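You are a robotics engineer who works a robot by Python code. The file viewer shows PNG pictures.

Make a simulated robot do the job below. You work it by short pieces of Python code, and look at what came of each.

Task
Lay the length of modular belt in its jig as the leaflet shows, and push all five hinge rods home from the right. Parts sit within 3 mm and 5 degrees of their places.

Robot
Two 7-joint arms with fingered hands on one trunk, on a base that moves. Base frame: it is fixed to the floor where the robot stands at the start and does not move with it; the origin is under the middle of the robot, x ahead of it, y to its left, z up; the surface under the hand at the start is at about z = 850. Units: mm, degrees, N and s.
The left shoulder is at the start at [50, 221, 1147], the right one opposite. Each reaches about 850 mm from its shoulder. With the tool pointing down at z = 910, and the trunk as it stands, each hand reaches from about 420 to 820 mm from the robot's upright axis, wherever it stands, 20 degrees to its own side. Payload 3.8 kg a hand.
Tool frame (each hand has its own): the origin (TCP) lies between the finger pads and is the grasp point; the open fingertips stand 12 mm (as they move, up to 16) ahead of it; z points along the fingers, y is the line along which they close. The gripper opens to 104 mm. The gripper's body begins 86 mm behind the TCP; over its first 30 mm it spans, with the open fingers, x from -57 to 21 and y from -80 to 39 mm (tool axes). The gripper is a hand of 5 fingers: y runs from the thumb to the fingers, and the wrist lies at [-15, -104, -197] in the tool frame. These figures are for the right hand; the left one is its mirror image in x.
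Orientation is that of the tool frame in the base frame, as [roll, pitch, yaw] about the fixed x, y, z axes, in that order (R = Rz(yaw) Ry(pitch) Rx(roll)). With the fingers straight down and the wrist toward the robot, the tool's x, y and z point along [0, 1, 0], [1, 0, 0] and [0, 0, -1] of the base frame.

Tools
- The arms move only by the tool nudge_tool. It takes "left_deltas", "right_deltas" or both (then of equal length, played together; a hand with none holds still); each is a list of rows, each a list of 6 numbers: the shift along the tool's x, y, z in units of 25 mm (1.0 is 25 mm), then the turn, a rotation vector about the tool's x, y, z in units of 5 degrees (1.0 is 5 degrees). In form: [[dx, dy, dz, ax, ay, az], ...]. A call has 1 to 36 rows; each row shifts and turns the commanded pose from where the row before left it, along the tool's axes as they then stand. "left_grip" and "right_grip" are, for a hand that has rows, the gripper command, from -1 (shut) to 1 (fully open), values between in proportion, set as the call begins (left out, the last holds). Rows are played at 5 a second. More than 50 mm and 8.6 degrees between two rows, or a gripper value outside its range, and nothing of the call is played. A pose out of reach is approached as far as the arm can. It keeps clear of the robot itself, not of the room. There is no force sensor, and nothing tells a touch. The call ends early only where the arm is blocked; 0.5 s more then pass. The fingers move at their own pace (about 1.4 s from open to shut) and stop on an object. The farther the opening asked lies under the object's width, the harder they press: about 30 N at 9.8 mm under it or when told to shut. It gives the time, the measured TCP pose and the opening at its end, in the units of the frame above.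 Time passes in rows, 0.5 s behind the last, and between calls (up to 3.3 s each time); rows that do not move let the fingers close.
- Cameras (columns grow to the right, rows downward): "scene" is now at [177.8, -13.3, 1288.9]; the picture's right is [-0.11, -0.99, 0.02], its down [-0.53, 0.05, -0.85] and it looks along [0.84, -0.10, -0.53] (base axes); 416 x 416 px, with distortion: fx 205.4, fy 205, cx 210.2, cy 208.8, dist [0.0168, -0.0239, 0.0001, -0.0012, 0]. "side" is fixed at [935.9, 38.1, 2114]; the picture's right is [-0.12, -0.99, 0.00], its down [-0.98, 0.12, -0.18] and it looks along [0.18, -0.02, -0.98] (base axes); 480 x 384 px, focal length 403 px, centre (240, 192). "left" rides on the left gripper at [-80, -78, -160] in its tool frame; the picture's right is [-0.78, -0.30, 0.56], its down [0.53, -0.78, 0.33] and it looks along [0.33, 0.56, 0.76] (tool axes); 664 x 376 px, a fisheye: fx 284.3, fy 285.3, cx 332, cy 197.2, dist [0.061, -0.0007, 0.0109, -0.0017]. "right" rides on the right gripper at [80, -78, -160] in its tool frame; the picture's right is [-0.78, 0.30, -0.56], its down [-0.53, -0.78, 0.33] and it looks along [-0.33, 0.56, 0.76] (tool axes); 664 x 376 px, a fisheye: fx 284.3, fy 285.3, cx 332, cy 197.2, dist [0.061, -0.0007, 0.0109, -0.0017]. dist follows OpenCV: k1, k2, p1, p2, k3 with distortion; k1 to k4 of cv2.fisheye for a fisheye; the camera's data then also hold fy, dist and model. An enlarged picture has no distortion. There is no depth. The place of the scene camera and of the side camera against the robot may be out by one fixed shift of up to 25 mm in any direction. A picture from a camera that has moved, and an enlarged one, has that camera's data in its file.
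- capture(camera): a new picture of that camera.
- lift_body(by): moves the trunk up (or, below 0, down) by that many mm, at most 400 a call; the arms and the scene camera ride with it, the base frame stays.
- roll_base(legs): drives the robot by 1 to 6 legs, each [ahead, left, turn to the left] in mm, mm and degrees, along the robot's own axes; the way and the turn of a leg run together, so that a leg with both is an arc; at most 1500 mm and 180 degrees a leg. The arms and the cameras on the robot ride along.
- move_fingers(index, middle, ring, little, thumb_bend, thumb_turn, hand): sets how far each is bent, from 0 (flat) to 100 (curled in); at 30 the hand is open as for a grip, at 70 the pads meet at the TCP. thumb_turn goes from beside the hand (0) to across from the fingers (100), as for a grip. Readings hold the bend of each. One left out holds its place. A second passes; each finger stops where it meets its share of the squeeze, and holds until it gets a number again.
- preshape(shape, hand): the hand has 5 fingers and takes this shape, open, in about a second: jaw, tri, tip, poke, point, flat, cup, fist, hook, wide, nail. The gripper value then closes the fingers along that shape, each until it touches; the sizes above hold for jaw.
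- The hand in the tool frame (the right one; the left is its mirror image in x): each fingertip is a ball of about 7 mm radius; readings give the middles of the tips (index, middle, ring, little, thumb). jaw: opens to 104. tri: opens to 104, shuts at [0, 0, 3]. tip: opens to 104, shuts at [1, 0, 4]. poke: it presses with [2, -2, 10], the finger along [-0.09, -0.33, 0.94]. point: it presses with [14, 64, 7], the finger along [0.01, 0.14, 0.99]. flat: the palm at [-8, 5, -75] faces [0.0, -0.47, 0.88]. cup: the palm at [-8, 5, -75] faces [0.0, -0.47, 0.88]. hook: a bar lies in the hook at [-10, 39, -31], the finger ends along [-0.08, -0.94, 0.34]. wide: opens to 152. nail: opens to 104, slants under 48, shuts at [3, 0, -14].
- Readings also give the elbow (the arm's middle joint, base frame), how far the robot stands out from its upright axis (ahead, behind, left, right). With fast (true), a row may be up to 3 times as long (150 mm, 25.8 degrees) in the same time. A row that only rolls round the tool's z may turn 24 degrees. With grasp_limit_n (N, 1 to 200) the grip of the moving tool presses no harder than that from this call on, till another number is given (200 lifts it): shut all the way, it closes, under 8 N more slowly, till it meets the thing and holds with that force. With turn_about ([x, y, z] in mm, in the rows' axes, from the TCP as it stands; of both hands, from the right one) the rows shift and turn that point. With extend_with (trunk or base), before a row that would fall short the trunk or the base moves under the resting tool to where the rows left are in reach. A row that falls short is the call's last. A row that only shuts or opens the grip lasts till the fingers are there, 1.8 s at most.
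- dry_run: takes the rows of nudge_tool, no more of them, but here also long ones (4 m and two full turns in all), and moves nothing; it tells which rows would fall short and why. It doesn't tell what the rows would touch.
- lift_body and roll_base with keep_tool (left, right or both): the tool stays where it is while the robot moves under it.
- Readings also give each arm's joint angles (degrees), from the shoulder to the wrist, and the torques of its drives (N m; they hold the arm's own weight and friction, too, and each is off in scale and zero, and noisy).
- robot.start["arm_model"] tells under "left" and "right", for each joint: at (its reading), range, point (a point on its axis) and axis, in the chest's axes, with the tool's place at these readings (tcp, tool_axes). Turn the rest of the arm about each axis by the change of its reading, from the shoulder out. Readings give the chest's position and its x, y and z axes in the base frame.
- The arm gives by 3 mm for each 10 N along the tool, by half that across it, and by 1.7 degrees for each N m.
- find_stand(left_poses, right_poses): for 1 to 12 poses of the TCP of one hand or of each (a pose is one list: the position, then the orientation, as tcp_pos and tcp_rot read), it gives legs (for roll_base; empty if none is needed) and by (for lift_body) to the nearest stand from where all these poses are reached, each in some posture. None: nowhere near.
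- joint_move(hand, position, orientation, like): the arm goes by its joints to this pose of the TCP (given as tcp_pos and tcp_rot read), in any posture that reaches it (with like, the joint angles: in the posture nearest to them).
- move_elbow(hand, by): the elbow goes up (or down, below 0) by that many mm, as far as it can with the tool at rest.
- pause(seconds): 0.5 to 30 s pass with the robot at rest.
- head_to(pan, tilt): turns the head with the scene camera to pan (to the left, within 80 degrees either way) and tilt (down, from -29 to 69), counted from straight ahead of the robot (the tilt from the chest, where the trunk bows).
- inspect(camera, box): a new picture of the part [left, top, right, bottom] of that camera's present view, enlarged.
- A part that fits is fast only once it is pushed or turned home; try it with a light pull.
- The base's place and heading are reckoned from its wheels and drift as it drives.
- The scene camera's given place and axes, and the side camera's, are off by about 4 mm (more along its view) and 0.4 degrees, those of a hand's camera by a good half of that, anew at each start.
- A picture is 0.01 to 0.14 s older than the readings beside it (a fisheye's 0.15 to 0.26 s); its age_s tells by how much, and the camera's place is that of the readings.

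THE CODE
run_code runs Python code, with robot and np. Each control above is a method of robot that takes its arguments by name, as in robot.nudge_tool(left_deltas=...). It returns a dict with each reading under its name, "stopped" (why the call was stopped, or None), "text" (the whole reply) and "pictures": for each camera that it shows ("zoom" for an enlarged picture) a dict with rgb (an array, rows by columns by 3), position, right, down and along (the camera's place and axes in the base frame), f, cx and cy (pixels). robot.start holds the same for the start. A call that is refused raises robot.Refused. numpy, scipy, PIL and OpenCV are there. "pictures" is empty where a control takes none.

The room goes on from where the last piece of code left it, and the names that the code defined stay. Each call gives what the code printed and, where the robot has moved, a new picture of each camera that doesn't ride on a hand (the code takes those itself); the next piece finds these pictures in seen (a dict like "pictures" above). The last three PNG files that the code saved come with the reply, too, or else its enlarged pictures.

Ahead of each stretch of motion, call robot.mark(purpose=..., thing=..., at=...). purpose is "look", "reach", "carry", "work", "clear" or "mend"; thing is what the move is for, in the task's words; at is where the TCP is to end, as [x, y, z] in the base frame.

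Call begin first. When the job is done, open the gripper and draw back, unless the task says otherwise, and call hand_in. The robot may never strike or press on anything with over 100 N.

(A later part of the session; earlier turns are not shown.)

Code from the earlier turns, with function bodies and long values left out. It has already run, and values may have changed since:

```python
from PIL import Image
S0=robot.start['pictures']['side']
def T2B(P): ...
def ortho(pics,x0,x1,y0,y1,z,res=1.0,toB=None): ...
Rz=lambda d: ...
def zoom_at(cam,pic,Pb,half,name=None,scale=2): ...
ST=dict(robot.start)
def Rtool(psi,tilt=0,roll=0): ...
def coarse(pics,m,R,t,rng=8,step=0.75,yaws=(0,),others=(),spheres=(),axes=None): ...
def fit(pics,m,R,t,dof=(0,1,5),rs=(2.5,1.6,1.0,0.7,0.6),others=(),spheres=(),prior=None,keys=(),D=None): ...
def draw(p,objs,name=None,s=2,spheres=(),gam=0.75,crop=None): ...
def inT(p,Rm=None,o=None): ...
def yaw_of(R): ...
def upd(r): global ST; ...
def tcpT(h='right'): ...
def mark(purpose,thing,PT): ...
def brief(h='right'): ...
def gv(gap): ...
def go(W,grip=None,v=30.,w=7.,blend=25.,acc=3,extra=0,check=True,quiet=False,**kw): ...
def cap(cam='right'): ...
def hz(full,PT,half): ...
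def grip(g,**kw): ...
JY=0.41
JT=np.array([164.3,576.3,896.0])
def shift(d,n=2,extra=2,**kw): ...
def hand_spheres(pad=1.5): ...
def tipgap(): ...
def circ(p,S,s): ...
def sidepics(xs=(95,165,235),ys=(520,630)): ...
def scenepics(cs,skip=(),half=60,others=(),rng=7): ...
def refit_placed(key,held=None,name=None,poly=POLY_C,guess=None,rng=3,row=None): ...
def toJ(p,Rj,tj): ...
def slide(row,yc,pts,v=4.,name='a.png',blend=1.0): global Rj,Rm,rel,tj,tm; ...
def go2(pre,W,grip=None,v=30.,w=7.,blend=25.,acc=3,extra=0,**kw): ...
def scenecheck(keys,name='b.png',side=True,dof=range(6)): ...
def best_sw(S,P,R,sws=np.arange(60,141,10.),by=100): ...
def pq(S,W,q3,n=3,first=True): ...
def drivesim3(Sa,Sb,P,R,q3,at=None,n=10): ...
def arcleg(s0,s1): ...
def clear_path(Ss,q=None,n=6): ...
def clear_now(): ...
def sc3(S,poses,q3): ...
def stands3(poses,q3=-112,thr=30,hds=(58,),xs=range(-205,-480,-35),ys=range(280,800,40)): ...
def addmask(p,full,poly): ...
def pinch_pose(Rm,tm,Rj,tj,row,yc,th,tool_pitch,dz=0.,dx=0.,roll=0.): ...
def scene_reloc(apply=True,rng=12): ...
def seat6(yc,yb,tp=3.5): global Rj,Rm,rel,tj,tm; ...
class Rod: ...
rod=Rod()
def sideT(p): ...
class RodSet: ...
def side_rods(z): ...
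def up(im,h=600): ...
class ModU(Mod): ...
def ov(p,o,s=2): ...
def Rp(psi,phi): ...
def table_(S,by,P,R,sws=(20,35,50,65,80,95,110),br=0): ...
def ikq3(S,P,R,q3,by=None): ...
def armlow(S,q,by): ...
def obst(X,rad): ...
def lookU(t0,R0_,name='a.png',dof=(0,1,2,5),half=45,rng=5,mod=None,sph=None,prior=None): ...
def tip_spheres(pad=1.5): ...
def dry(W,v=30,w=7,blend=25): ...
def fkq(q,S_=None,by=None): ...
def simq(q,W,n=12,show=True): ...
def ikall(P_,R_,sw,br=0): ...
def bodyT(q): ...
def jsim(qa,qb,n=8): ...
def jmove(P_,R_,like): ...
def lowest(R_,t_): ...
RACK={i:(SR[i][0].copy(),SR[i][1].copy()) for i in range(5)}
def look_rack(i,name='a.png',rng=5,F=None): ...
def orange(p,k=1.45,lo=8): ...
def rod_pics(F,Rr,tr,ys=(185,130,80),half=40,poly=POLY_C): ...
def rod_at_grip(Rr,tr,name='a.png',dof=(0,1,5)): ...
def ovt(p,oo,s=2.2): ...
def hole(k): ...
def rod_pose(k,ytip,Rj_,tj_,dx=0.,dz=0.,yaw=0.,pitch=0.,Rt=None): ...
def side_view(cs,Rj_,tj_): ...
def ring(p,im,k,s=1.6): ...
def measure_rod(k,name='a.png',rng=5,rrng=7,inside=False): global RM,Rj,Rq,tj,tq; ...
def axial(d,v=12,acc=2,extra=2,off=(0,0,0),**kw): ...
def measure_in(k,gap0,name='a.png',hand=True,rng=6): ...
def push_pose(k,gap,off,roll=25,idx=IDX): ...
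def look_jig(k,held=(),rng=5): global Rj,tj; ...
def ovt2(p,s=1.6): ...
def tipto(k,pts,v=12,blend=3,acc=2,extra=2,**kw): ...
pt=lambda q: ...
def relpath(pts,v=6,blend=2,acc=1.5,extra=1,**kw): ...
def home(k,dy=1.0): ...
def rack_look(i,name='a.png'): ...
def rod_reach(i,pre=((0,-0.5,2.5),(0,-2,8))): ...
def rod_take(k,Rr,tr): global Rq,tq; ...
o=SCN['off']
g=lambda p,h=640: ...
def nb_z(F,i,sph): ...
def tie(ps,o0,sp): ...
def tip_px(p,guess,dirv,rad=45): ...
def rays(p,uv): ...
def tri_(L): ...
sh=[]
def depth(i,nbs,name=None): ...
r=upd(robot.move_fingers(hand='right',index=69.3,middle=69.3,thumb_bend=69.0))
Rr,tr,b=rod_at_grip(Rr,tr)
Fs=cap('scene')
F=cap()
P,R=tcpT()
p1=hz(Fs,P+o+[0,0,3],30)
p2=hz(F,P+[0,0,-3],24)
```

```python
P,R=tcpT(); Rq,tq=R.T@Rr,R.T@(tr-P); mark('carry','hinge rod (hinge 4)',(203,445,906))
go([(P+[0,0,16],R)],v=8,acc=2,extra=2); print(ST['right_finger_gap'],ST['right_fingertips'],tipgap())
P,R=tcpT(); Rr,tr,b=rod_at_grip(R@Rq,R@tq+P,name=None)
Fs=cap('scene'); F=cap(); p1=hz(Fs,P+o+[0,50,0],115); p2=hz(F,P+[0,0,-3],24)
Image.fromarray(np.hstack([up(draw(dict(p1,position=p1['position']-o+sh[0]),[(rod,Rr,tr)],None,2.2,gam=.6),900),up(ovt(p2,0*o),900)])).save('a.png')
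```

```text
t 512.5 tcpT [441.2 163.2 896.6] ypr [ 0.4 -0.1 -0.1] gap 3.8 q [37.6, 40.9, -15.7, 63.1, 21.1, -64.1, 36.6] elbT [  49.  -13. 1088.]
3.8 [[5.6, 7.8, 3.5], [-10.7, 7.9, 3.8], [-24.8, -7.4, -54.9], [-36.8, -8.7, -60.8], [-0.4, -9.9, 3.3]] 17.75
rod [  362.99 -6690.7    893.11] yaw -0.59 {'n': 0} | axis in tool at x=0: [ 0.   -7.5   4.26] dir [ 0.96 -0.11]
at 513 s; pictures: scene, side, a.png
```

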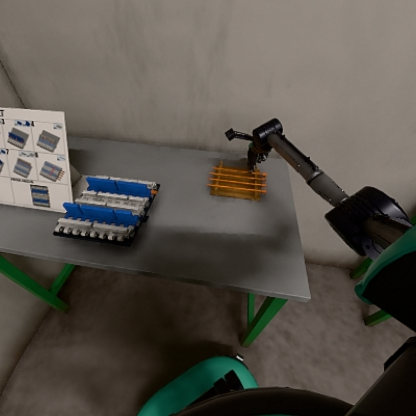

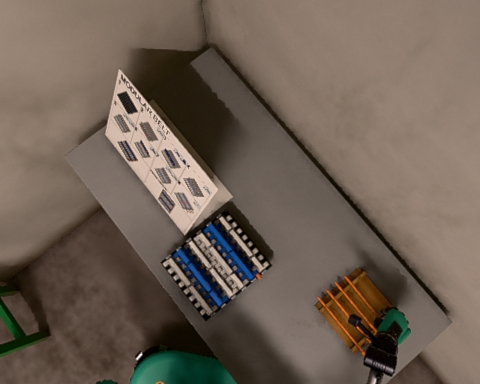

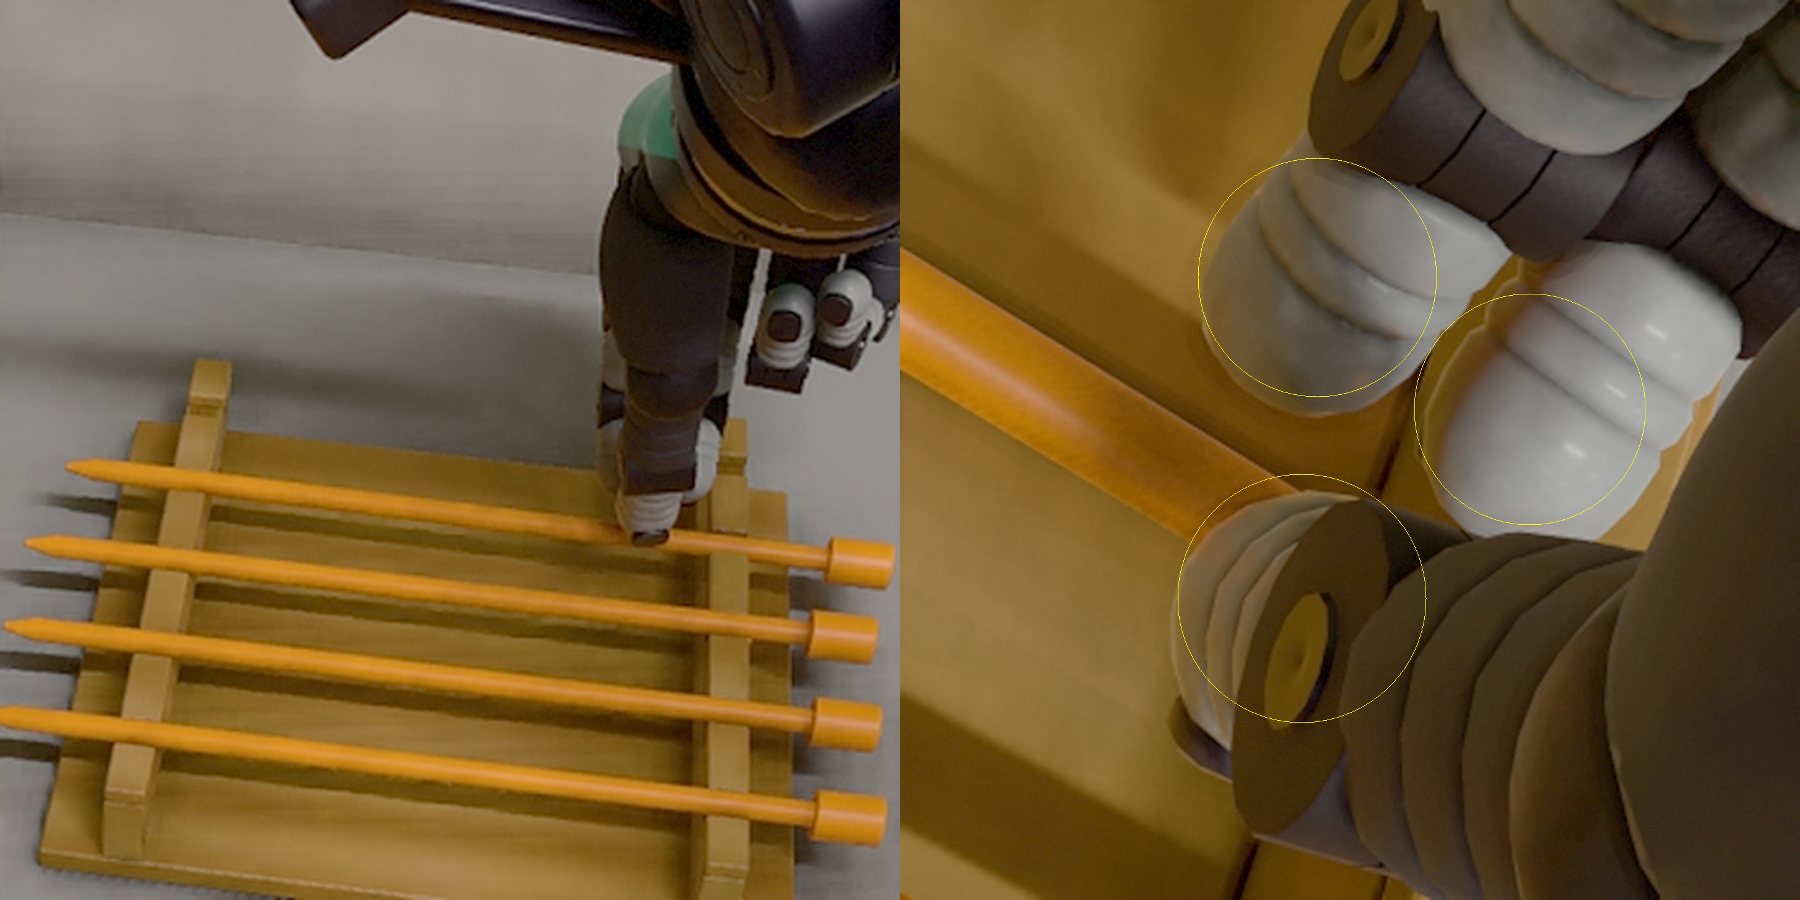

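```python
P,R=tcpT(); Rr,tr=RACK[3]
mark('mend','hinge rod',(440,186,869))
go([(np.array([440.,183,908.]),Rtool(0.3))],v=14,acc=2)
r=upd(robot.preshape(shape='nail',hand='right')); print(ST['right_finger_gap'],ST['right_fingertips'],ST['right_bend'])
r=upd(robot.nudge_tool(right_deltas=[[0.]*6],right_grip=gv(16),grasp_limit_n=5)); print(ST['right_finger_gap'],ST['right_fingertips'],ST['right_bend'])
upd(robot.pause(seconds=0.5)); print(ST['right_finger_gap'],ST['right_fingertips'],ST['right_bend'])
Fs=cap('scene'); F=cap(); P,R=tcpT(); p1=hz(Fs,P+o+[0,0,20],45); p2=hz(F,P+[0,0,12],40)
Image.fromarray(np.hstack([up(ovt(p1,o-sh[0]),900),up(ovt(p2,0*o),900)])).save('a.png')
```

```text
t 513.8 tcpT [440.1 183.2 907.8] ypr [ 0.4 -0.  -0.1] gap 3.3 q [40.4, 39.1, -16.9, 62.9, 19.5, -66.2, 37.5] elbT [  55.   -1. 1090.]
97.5 [[0.1, 57.6, 2.0], [-9.0, -4.2, -47.4], [-24.8, -7.4, -54.9], [-36.8, -8.7, -60.8], [0.0, -57.5, 2.2]] [31.0, 93.0, 95.0, 96.0, 30.0, 98.0]
15.8 [[2.6, 14.1, -14.4], [-8.4, -3.8, -48.5], [-25.5, -7.1, -56.5], [-35.6, -7.8, -63.2], [1.8, -16.0, -15.0]] [73.0, 94.0, 95.0, 97.0, 50.0, 100.0]
16.7 [[3.0, 15.0, -13.9], [-9.1, -4.6, -47.0], [-24.3, -7.3, -54.2], [-36.5, -8.4, -62.4], [1.8, -16.0, -15.0]] [73.0, 93.0, 95.0, 96.0, 50.0, 100.0]
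at 518 s; pictures: scene, side, a.png
```

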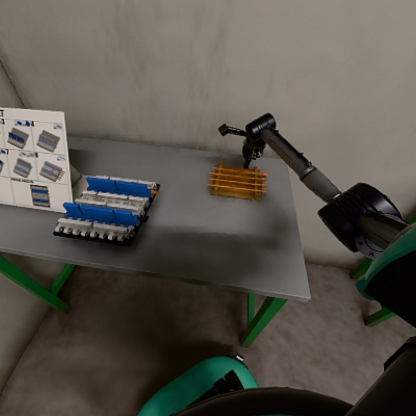

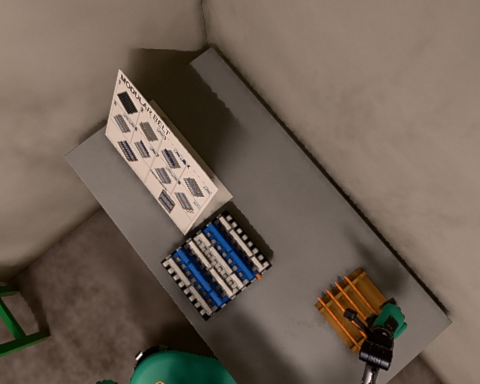

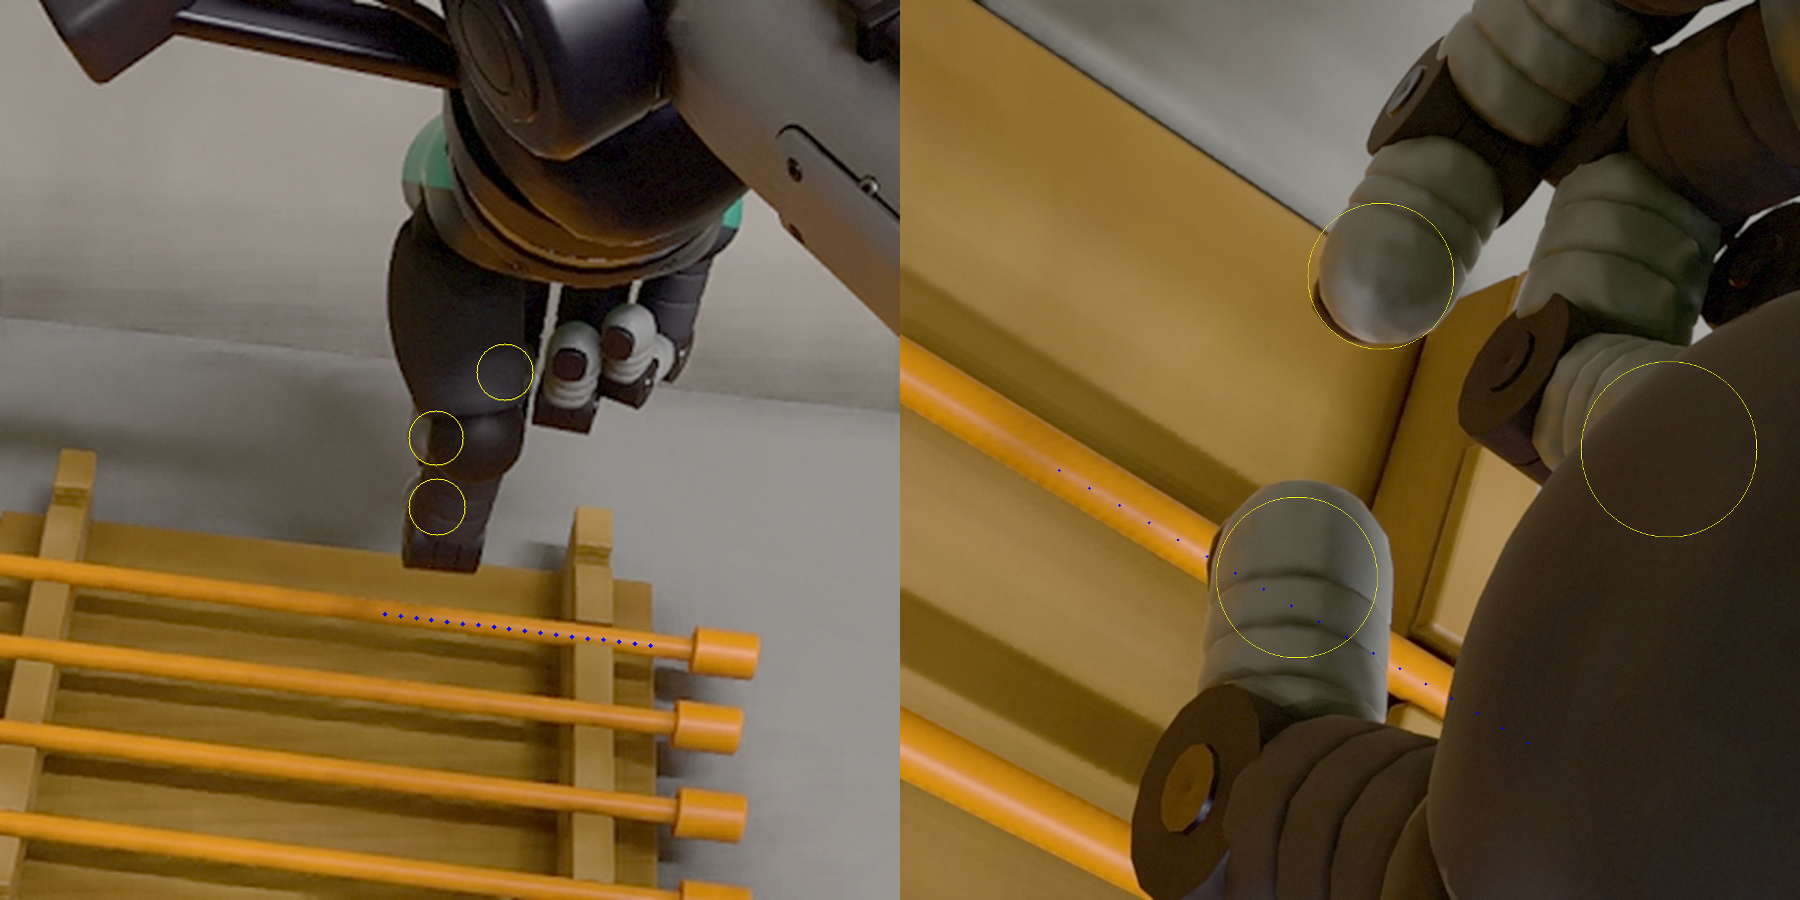

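```python
def on_toolx(p,u,v,x,s):
    c,d=rays(p,np.array([u,v])/s); c=R.T@(c-P); d=R.T@d; return (c+d*(x-c[0])/d[0]).round(1)
s=900/p2['rgb'].shape[0]
for x in (8,10,12): print(x,'thumb IP disk',on_toolx(p2,1190-900,787,x,s),'index DIP disk',on_toolx(p2,1408-900,88,x,s))
# bottom edge of the thumb knuckle in the head camera
p1c=dict(p1,position=p1['position']-o+sh[0]); s1=900/p1['rgb'].shape[0]
for u,v in ((407,568),(480,573)):
    c,d=rays(p1c,np.array([u,v])/s1); c=R.T@(c-P); d=R.T@d
    print([(c+d*(y-c[1])/d[1]).round(1).tolist() for y in (-34,-38,-42,-46)])
pS=sideT(inT(zoom_at('side',S0,T2B(P),32)))
p3=hz(F,P+R@[2.5,0,-12],18)
Image.fromarray(np.hstack([up((255*(p3['rgb']/255.)**.5).astype(np.uint8),850),up((255*(pS['rgb']/255.)**.6).astype(np.uint8),850)])).save('a.png')
```

```text
8 thumb IP disk [  8.  -37.7 -20.9] index DIP disk [  8.   33.8 -16.1]
10 thumb IP disk [ 10.  -38.8 -24.8] index DIP disk [ 10.   30.7 -20.1]
12 thumb IP disk [ 12.  -39.9 -28.8] index DIP disk [ 12.   27.5 -24.2]
[[7.4, -34.0, -9.0], [7.6, -38.0, -11.9], [7.8, -42.0, -14.7], [8.0, -46.0, -17.6]]
[[-10.0, -34.0, -9.9], [-9.7, -38.0, -12.8], [-9.4, -42.0, -15.6], [-9.1, -46.0, -18.5]]
at 518 s; pictures: a.png
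```

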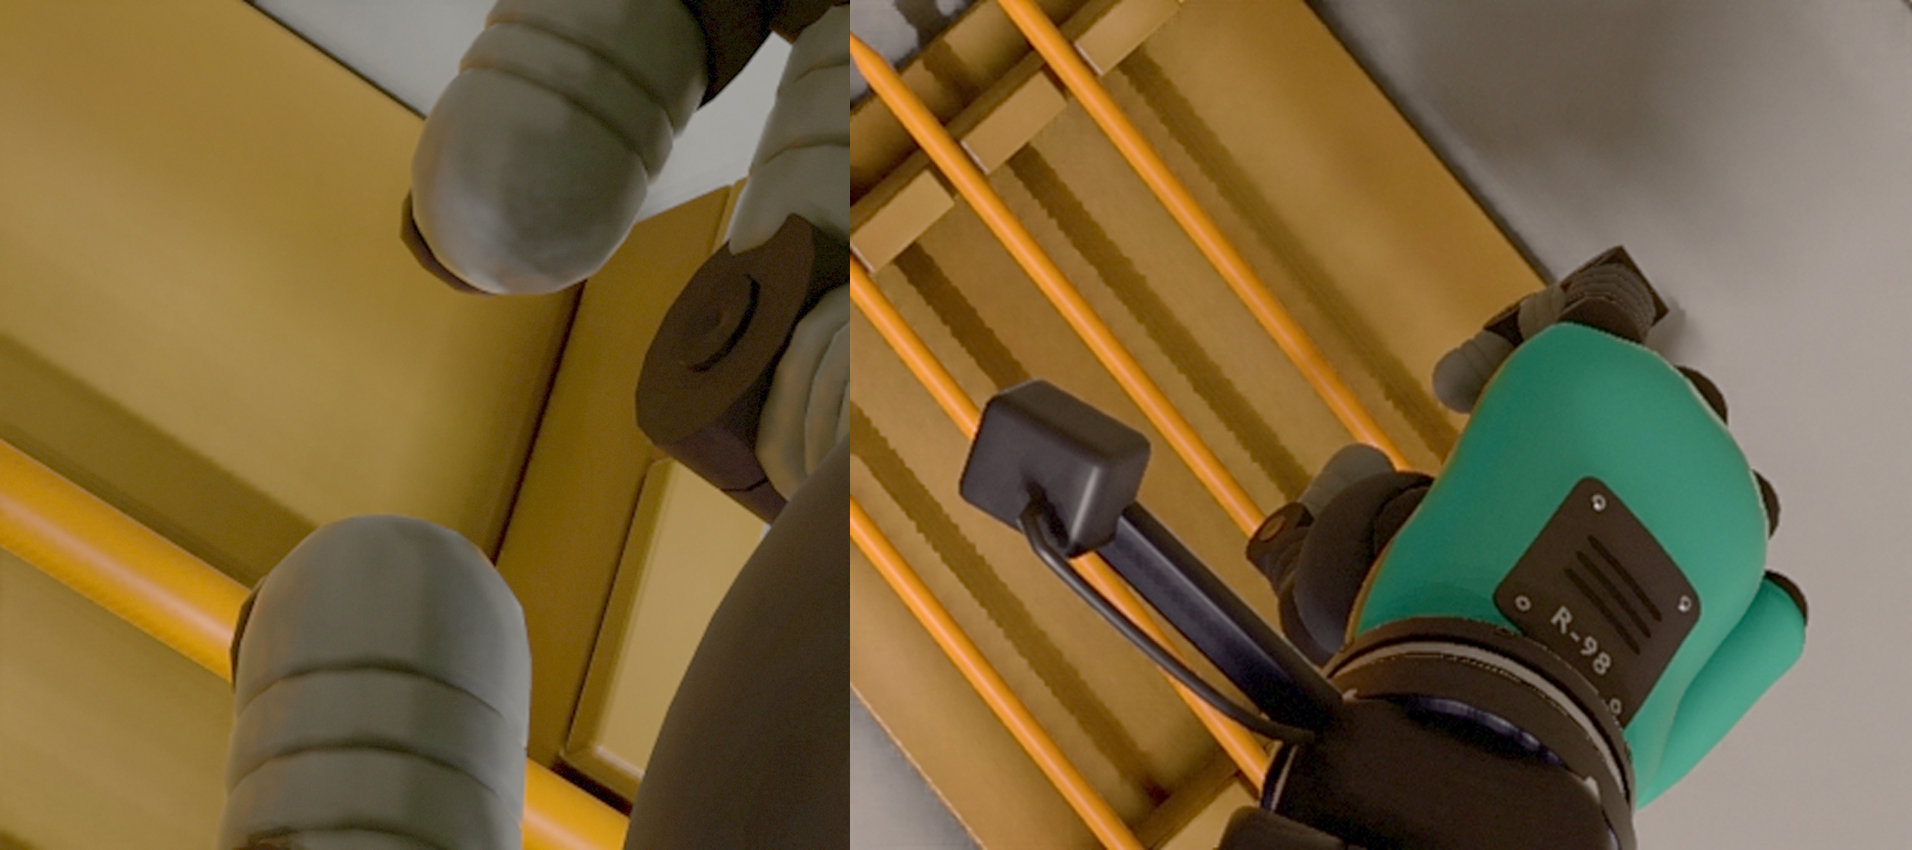

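```python
def nail_spheres(pad=1.5):
    P,R=tcpT(); ft=np.array(ST['right_fingertips']); S_=[]
    def chain(pts):
        for (a,ra),(b,rb) in zip(pts[:-1],pts[1:]):
            for f in np.linspace(0,1,4,endpoint=False): S_.append((np.array(a)*(1-f)+np.array(b)*f,ra*(1-f)+rb*f+pad))
    d=ft[4][1]; chain([(ft[4],8),((-1,d-21,-20.5),10),((-3,d*.6-33,-50),13),((-3,-38,-75),19),((-5,-40,-105),30)])
    d=ft[0][1]; chain([(ft[0],7),((3,d+16,-20),9),((4,d*.6+42,-36),10),((6,32,-75),12)])
    for x,z in ((-9,-30),(-25,-33),(-39,-38)): chain([((x,-6,z-22),8),((x,6,z-6),10),((x,30,z),10),((x,28,-75),12)])
    S_+=[(np.array(c,float),r) for c,r in (((-15,0,-95),42),((-15,-30,-115),42),((-15,-55,-135),44),((-15,-80,-165),44),((-15,-104,-197),60))]
    return [(R@c+P,r) for c,r in S_]
tri_spheres=hand_spheres
def hand_spheres(pad=1.5): return nail_spheres(pad) if ST['right_shape']=='nail' else tri_spheres(pad)
NP=np.array([2.4,-0.4,-8.4])
Rr,tr=rack_look(3,name=None); Rn=Rtool(yaw_of(Rr),6); Pg=tr+Rr@[0,72,0]-Rn@NP
go([(Pg+[0,0,12],Rn),(Pg,Rn)],v=11,blend=5,acc=2.2,extra=2)
Rr,tr,b=depth(3,(2,1))
Fs=cap('scene'); F=cap(); P,R=tcpT(); p1=hz(Fs,P+o+[0,0,12],35); p2=hz(F,P+[0,0,10],35); print(ST['right_fingertips'])
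Image.fromarray(np.hstack([up(ovt(p1,o-sh[0]),900),up(ovt(p2,0*o),900)])).save('a.png')
```

```text
rod 3 [440.   112.32 877.5 ] yaw -0.54 {'n': 245, 'used': 245, 'med': 0.035, 'inl': 1.0}
t 519.3 tcpT [439.9 182.3 870.4] ypr [-0.5  5.8  0.1] gap 16.7 q [45.6, 35.1, -17.8, 49.5, 21.1, -63.6, 33.3] elbT [  61.   26. 1096.]
  nb 2 [406.76 115.47 883.35] below TCP -12.99 {'n': 147, 'used': 147, 'med': 0.043, 'inl': 1.0}
  nb 1 [373.42 116.72 879.19] below TCP -8.84 {'n': 228, 'used': 227, 'med': 0.07, 'inl': 0.99}
rod [438.3  111.26 881.27] yaw -0.55 {'n': 222, 'used': 222, 'med': 0.043, 'inl': 1.0} | axis in tool at x=0: [  0.    -1.99 -10.77] dir [0.07 0.14]
  FK [441.1 183.  869.1]
[[3.0, 15.0, -13.9], [-9.1, -4.6, -47.0], [-24.3, -7.3, -54.2], [-36.5, -8.4, -62.4], [1.8, -16.0, -15.0]]
at 519 s; pictures: scene, side, a.png
```

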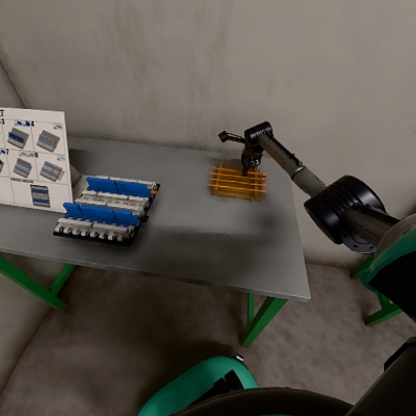

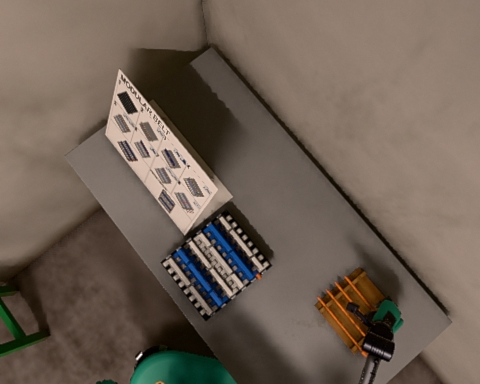

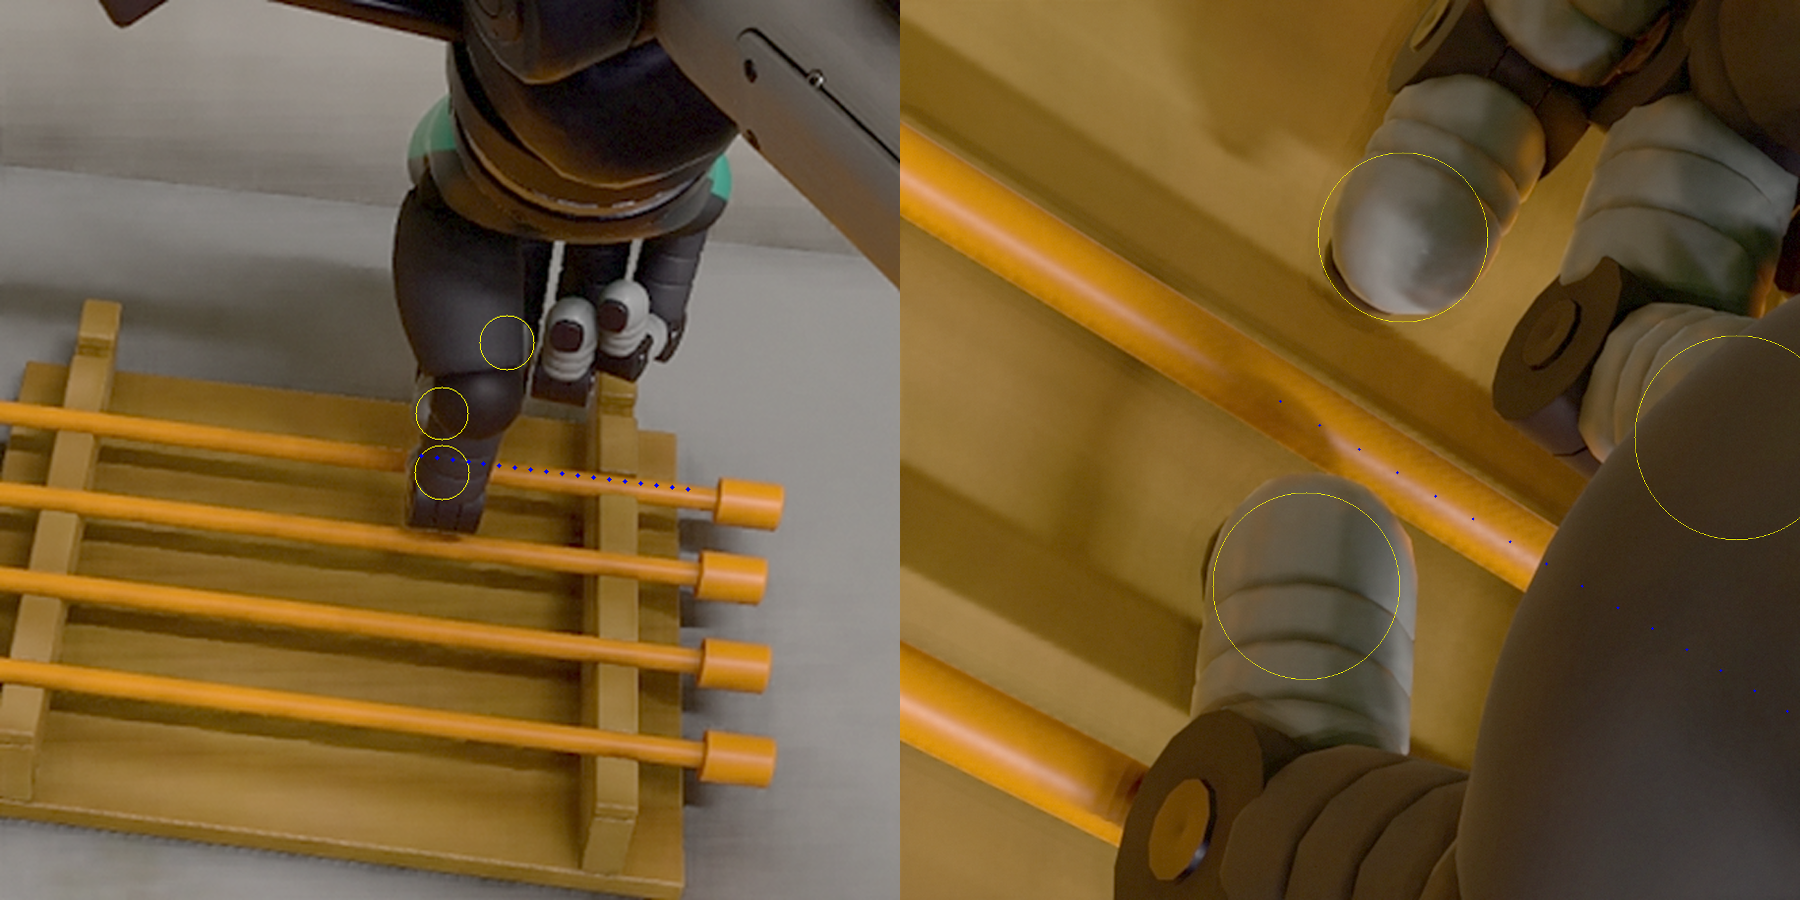

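```python
RACK[2]=(RACK[2][0],np.array([407.2,117,878.])); tr=np.array([439.3,112.3,879.0]); Rr=Rz(-0.55)
grip(-1,grasp_limit_n=5); upd(robot.pause(seconds=0.5)); brief(); print(ST['right_finger_gap'],ST['right_fingertips'],ST['right_joint torques'],fkq(np.array(ST['right_joint angles']))[0].round(1))
Fs=cap('scene'); F=cap(); P,R=tcpT(); p1=hz(Fs,P+o+[0,30,12],100); p2=hz(F,P+[0,0,10],24)
Image.fromarray(np.hstack([up(ovt(p1,o-sh[0]),900),up(ovt(p2,0*o),900)])).save('a.png')
```

```text
gap 0.1 [[4.0, 6.5, -13.0], [-9.4, -4.6, -51.9]] [2.7, -9.1, -14.9] [75.0, 96.0, 98.0, 99.0, 50.0, 100.0] t 521.0
t 521.5 tcpT [440.1 182.  870.4] ypr [-0.5  5.7  0.1] gap 0.1 q [45.6, 35.2, -17.8, 49.5, 21.0, -63.5, 33.3] elbT [  61.   26. 1096.]
0.1 [[4.0, 6.5, -13.0], [-8.6, -4.1, -55.3], [-23.9, -7.1, -61.1], [-37.0, -5.7, -67.2], [2.6, -10.6, -14.5]] [12.06, 4.71, 3.04, 4.49, -0.36, 0.25, 0.01] [442.2 181.7 869.6]
at 522 s; pictures: scene, side, a.png
```

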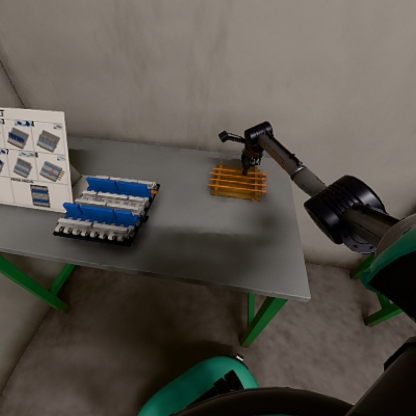

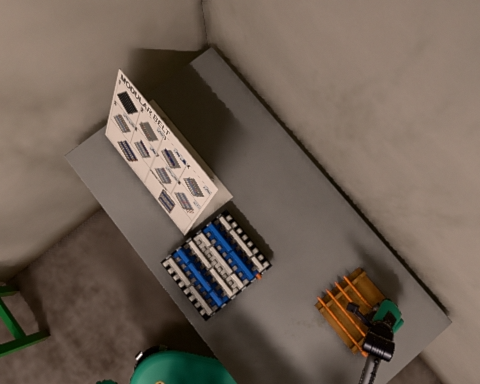

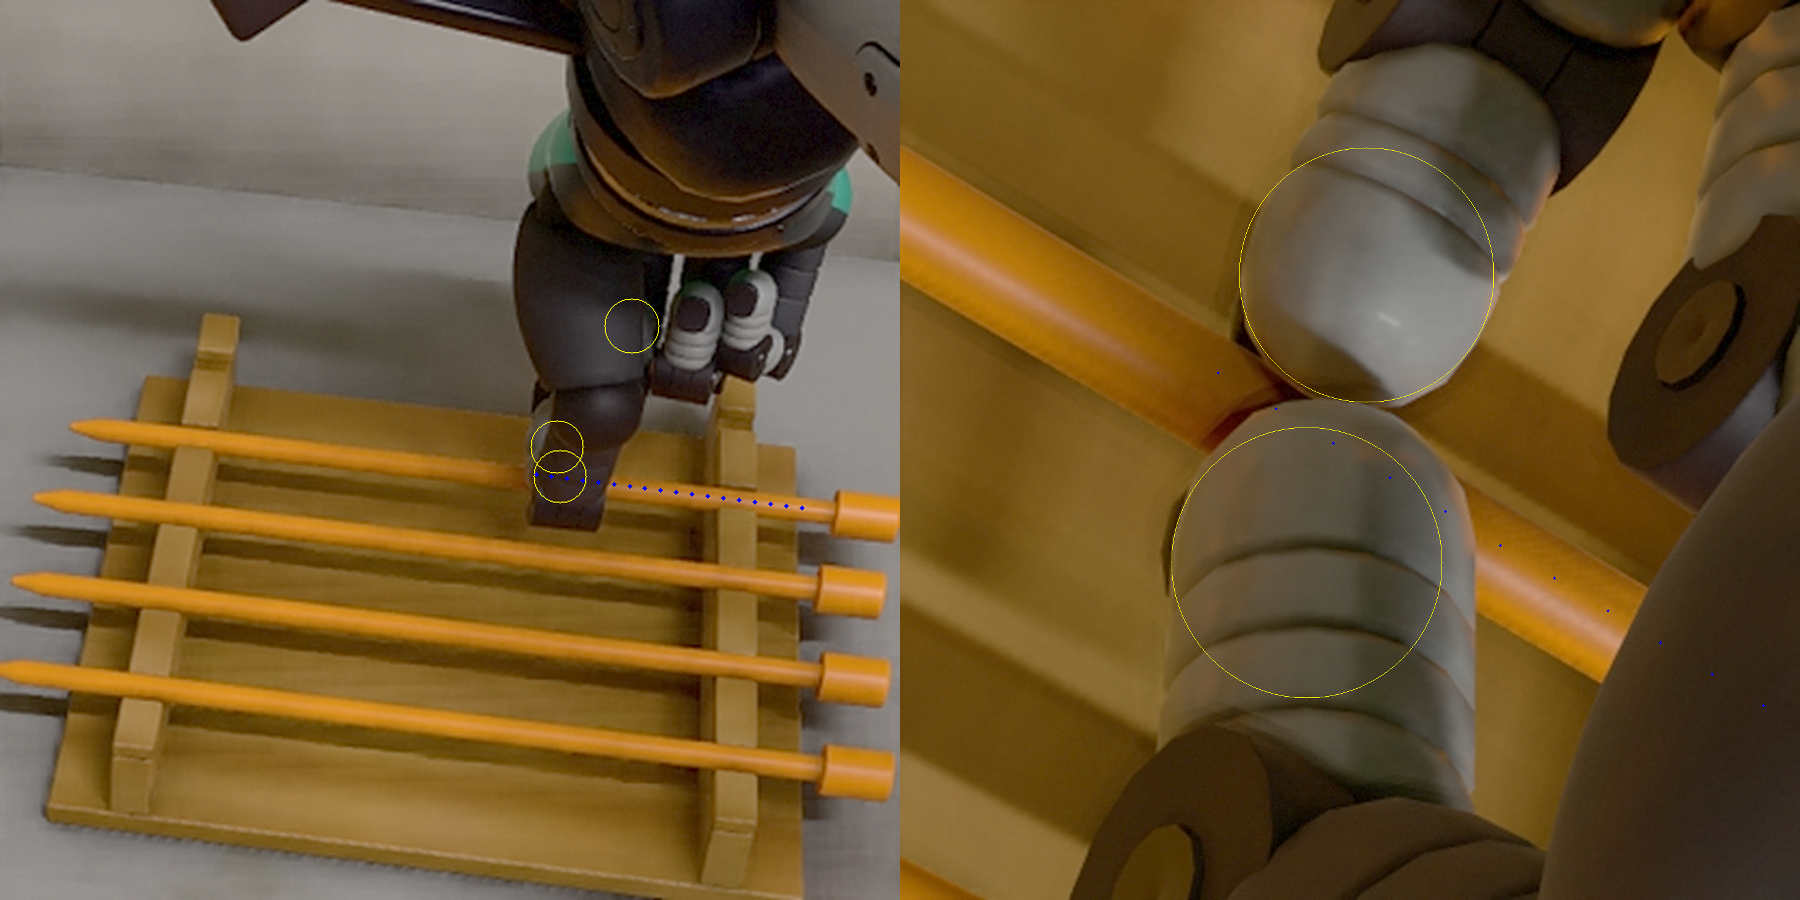

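```python
P,R=tcpT(); Rq,tq=R.T@Rr,R.T@(tr-P); mark('carry','hinge rod (hinge 4)',(203,450,895))
go([(P+[0,0,16],R)],v=8,acc=2,extra=2); print(ST['right_finger_gap'],ST['right_fingertips'])
Fs=cap('scene'); F=cap(); P,R=tcpT(); Rr,tr=R@Rq,R@tq+P; p1=hz(Fs,P+o+[0,25,0],115); p2=hz(F,P+[0,0,10],24)
Image.fromarray(np.hstack([up(draw(dict(p1,position=p1['position']-o+sh[0]),[(rod,Rr,tr)],None,2.2,gam=.6),900),up(ovt(p2,0*o),900)])).save('a.png')
```

```text
t 522.9 tcpT [441.  181.5 885.5] ypr [-0.5  5.6  0.2] gap 0.2 q [45.7, 36.1, -17.3, 51.9, 21.4, -66.0, 33.1] elbT [  63.   20. 1100.]
0.2 [[4.0, 6.5, -13.0], [-9.0, -3.1, -56.8], [-24.8, -5.3, -64.1], [-36.8, -5.9, -68.9], [2.6, -10.6, -14.5]]
at 523 s; pictures: scene, side, a.png
```

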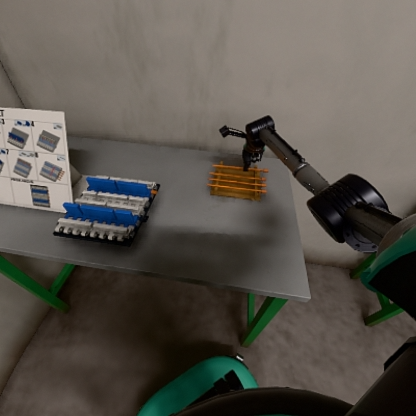

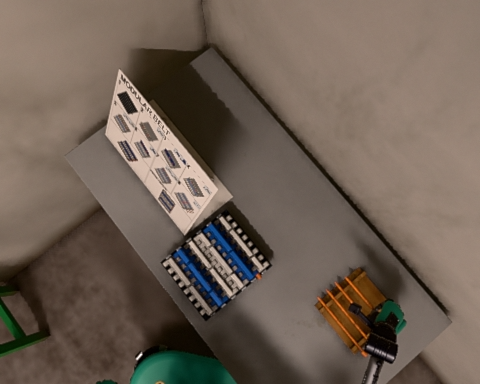

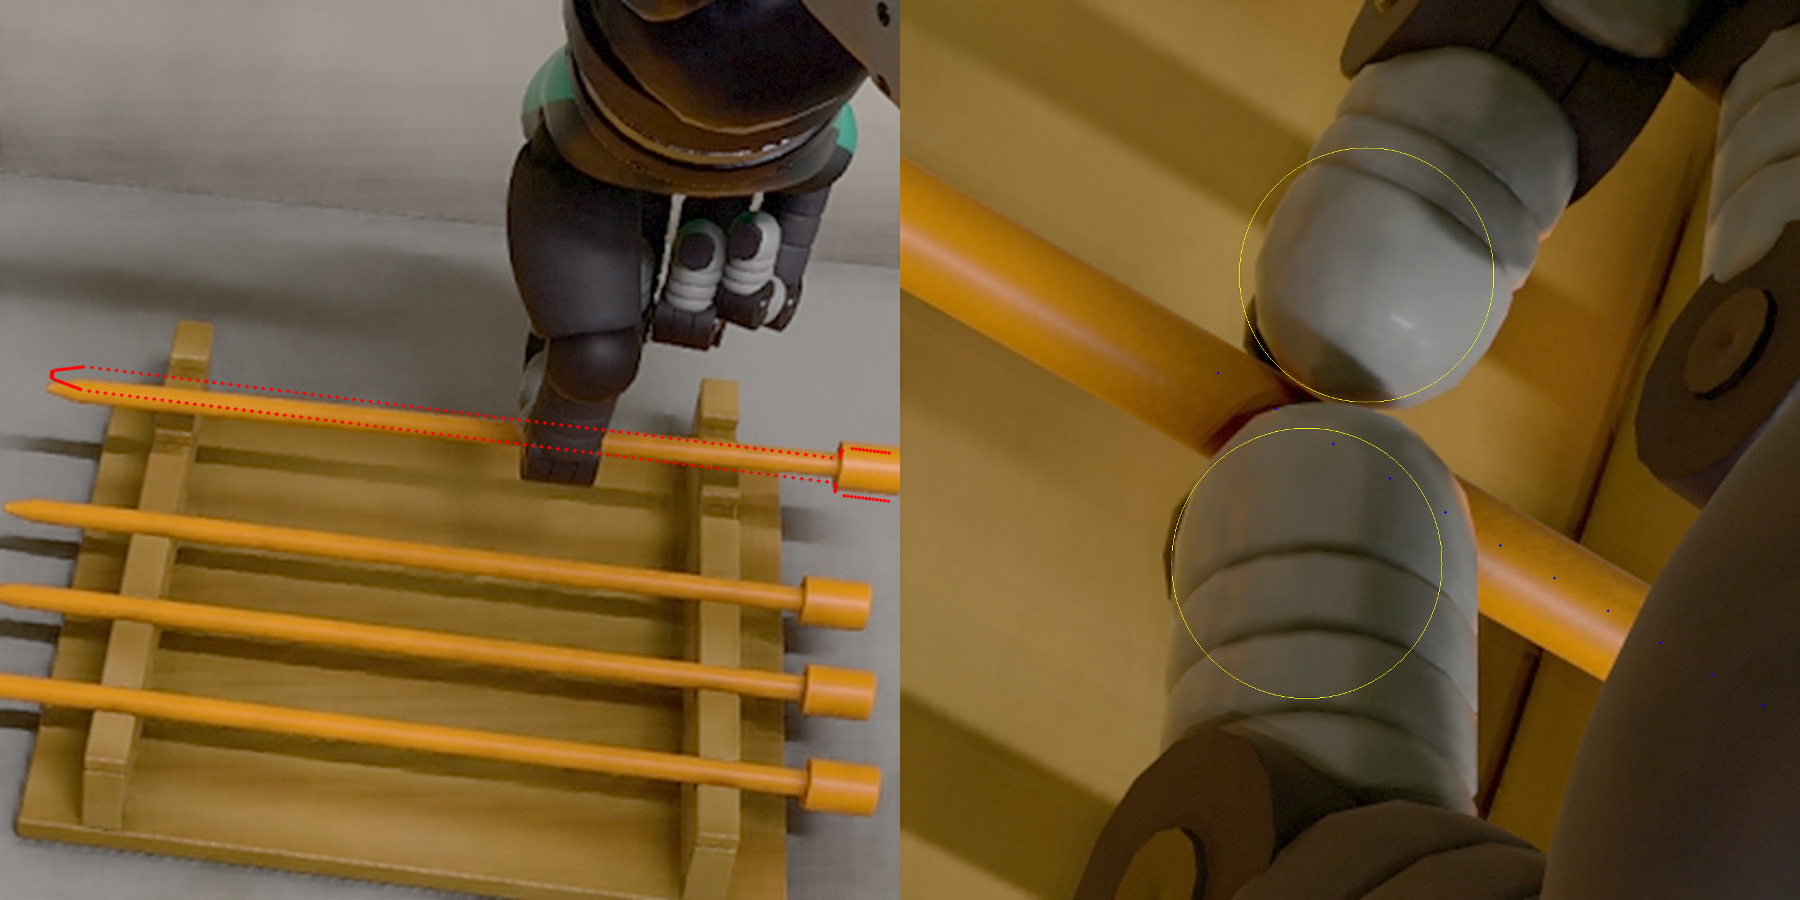

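```python
def rod_bring(k,tilt=0,lift=14):
    P,R=tcpT(); Pp,Rp_=rod_pose(k,-115,Rz(JY),JT,dz=3,Rt=Rtool(0.4,tilt))
    go([(P+[0,0,lift],R),(Pp+[25,-28,5],Rp_),(Pp,Rp_)],v=26,blend=12,acc=3,extra=3); print('gap',ST['right_finger_gap'])
    return measure_rod(k,rrng=10)
R2,t2=rod_bring(4)
```

```text
t 526.6 tcpT [203.  333.6 897.9] ypr [ 0.4  0.4 -0.1] gap 0.1 q [25.8, 27.8, -30.0, 101.9, 1.7, -93.8, 66.2] elbT [  -9.   17. 1022.]
gap 0.1
numpy/_core/fromnumeric.py:3860: RuntimeWarning: Mean of empty slice.
  return _methods._mean(a, axis=axis, dtype=dtype,
numpy/_core/_methods.py:144: RuntimeWarning: invalid value encountered in scalar divide
  ret = ret.dtype.type(ret / rcount)
jig [-0.5  -0.38 -0.25] [-0.03  0.25  0.11] 0.53 scene 0.64 [-12.5  -4.8   8.6]
  hand+scene: tip y -115.9 | at the face dx 8.95 dz 3.53 | yaw -3.97 pitch -0.27 | head gap 214.27 0.0
  side+scene: tip y -115.9 | at the face dx 8.93 dz 3.57 | yaw -3.97 pitch -0.26 | head gap 214.26 0.0
  all three : tip y -115.9 | at the face dx 8.94 dz 3.55 | yaw -3.97 pitch -0.27 | head gap 214.26 0.0
  in tool at x=0 [ 0.   -0.53 -8.57] dir [4.03 0.09] head at x -71.2 | tips [4.9, 3.0, -13.8] [-9.0, -3.1, -56.8] [3.3, -7.5, -15.9]
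at 527 s; pictures: scene, side, a.png
```

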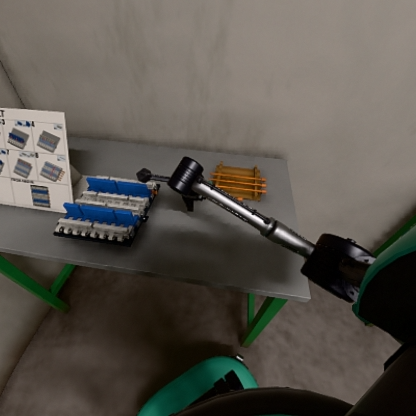

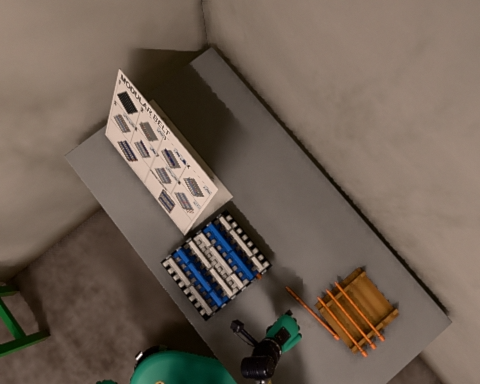

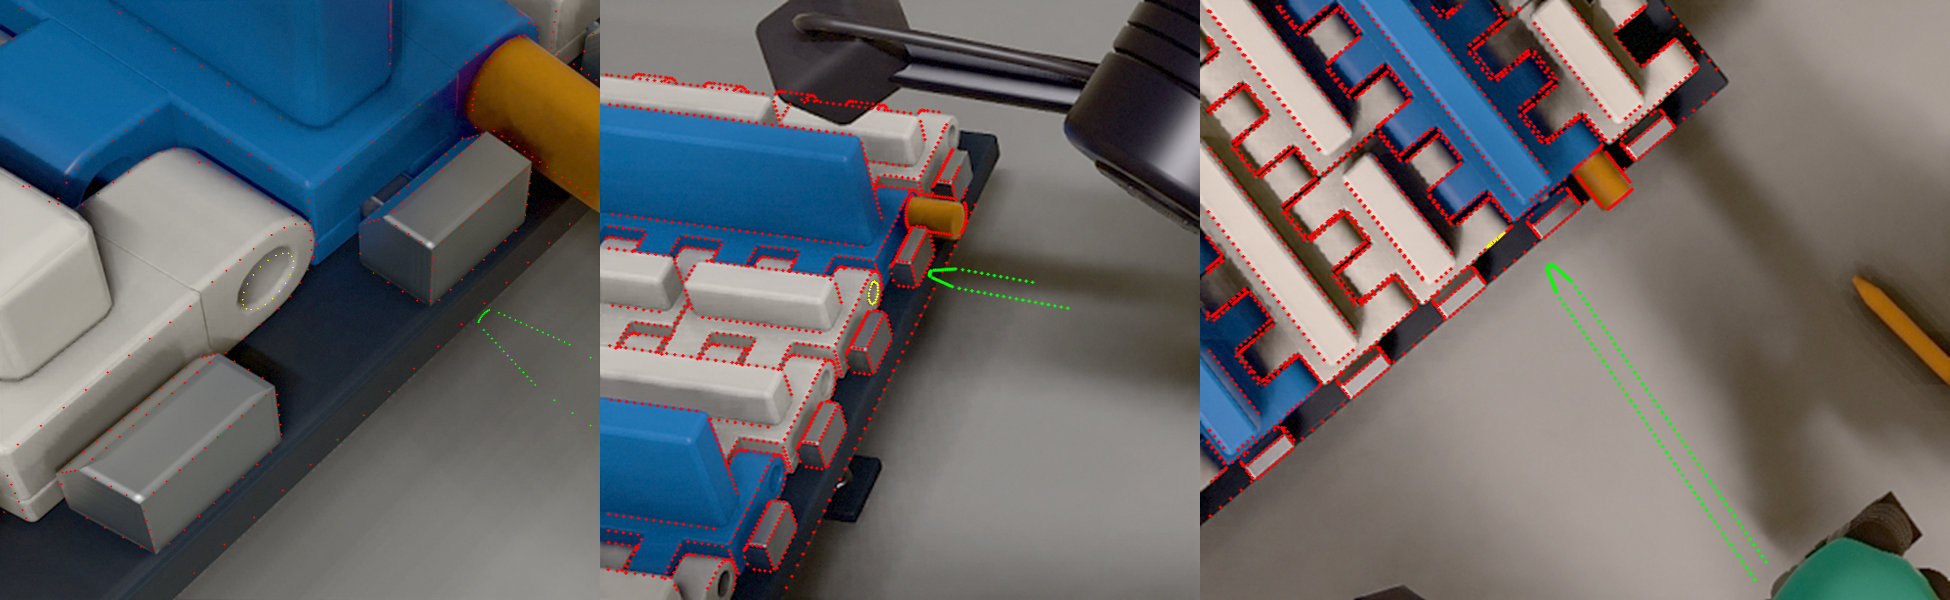

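```python
def table_view(name,x0=60,x1=520,y0=20,y1=480,z=857):
    pics=[sideT(inT(zoom_at('side',S0,T2B([x,y,860]),48))) for x in (150,290,430) for y in (130,260,390)]
    im=ortho(pics,x0,x1,y0,y1,z,0.5,lambda P:P); Image.fromarray((255*(im/255.)**.7).astype(np.uint8)).save(name); return pics
A=table_view('a.png'); upd(robot.pause(seconds=1.0)); B=table_view('b.png')
```

```text
at 528 s; pictures: scene, side, a.png, b.png
```

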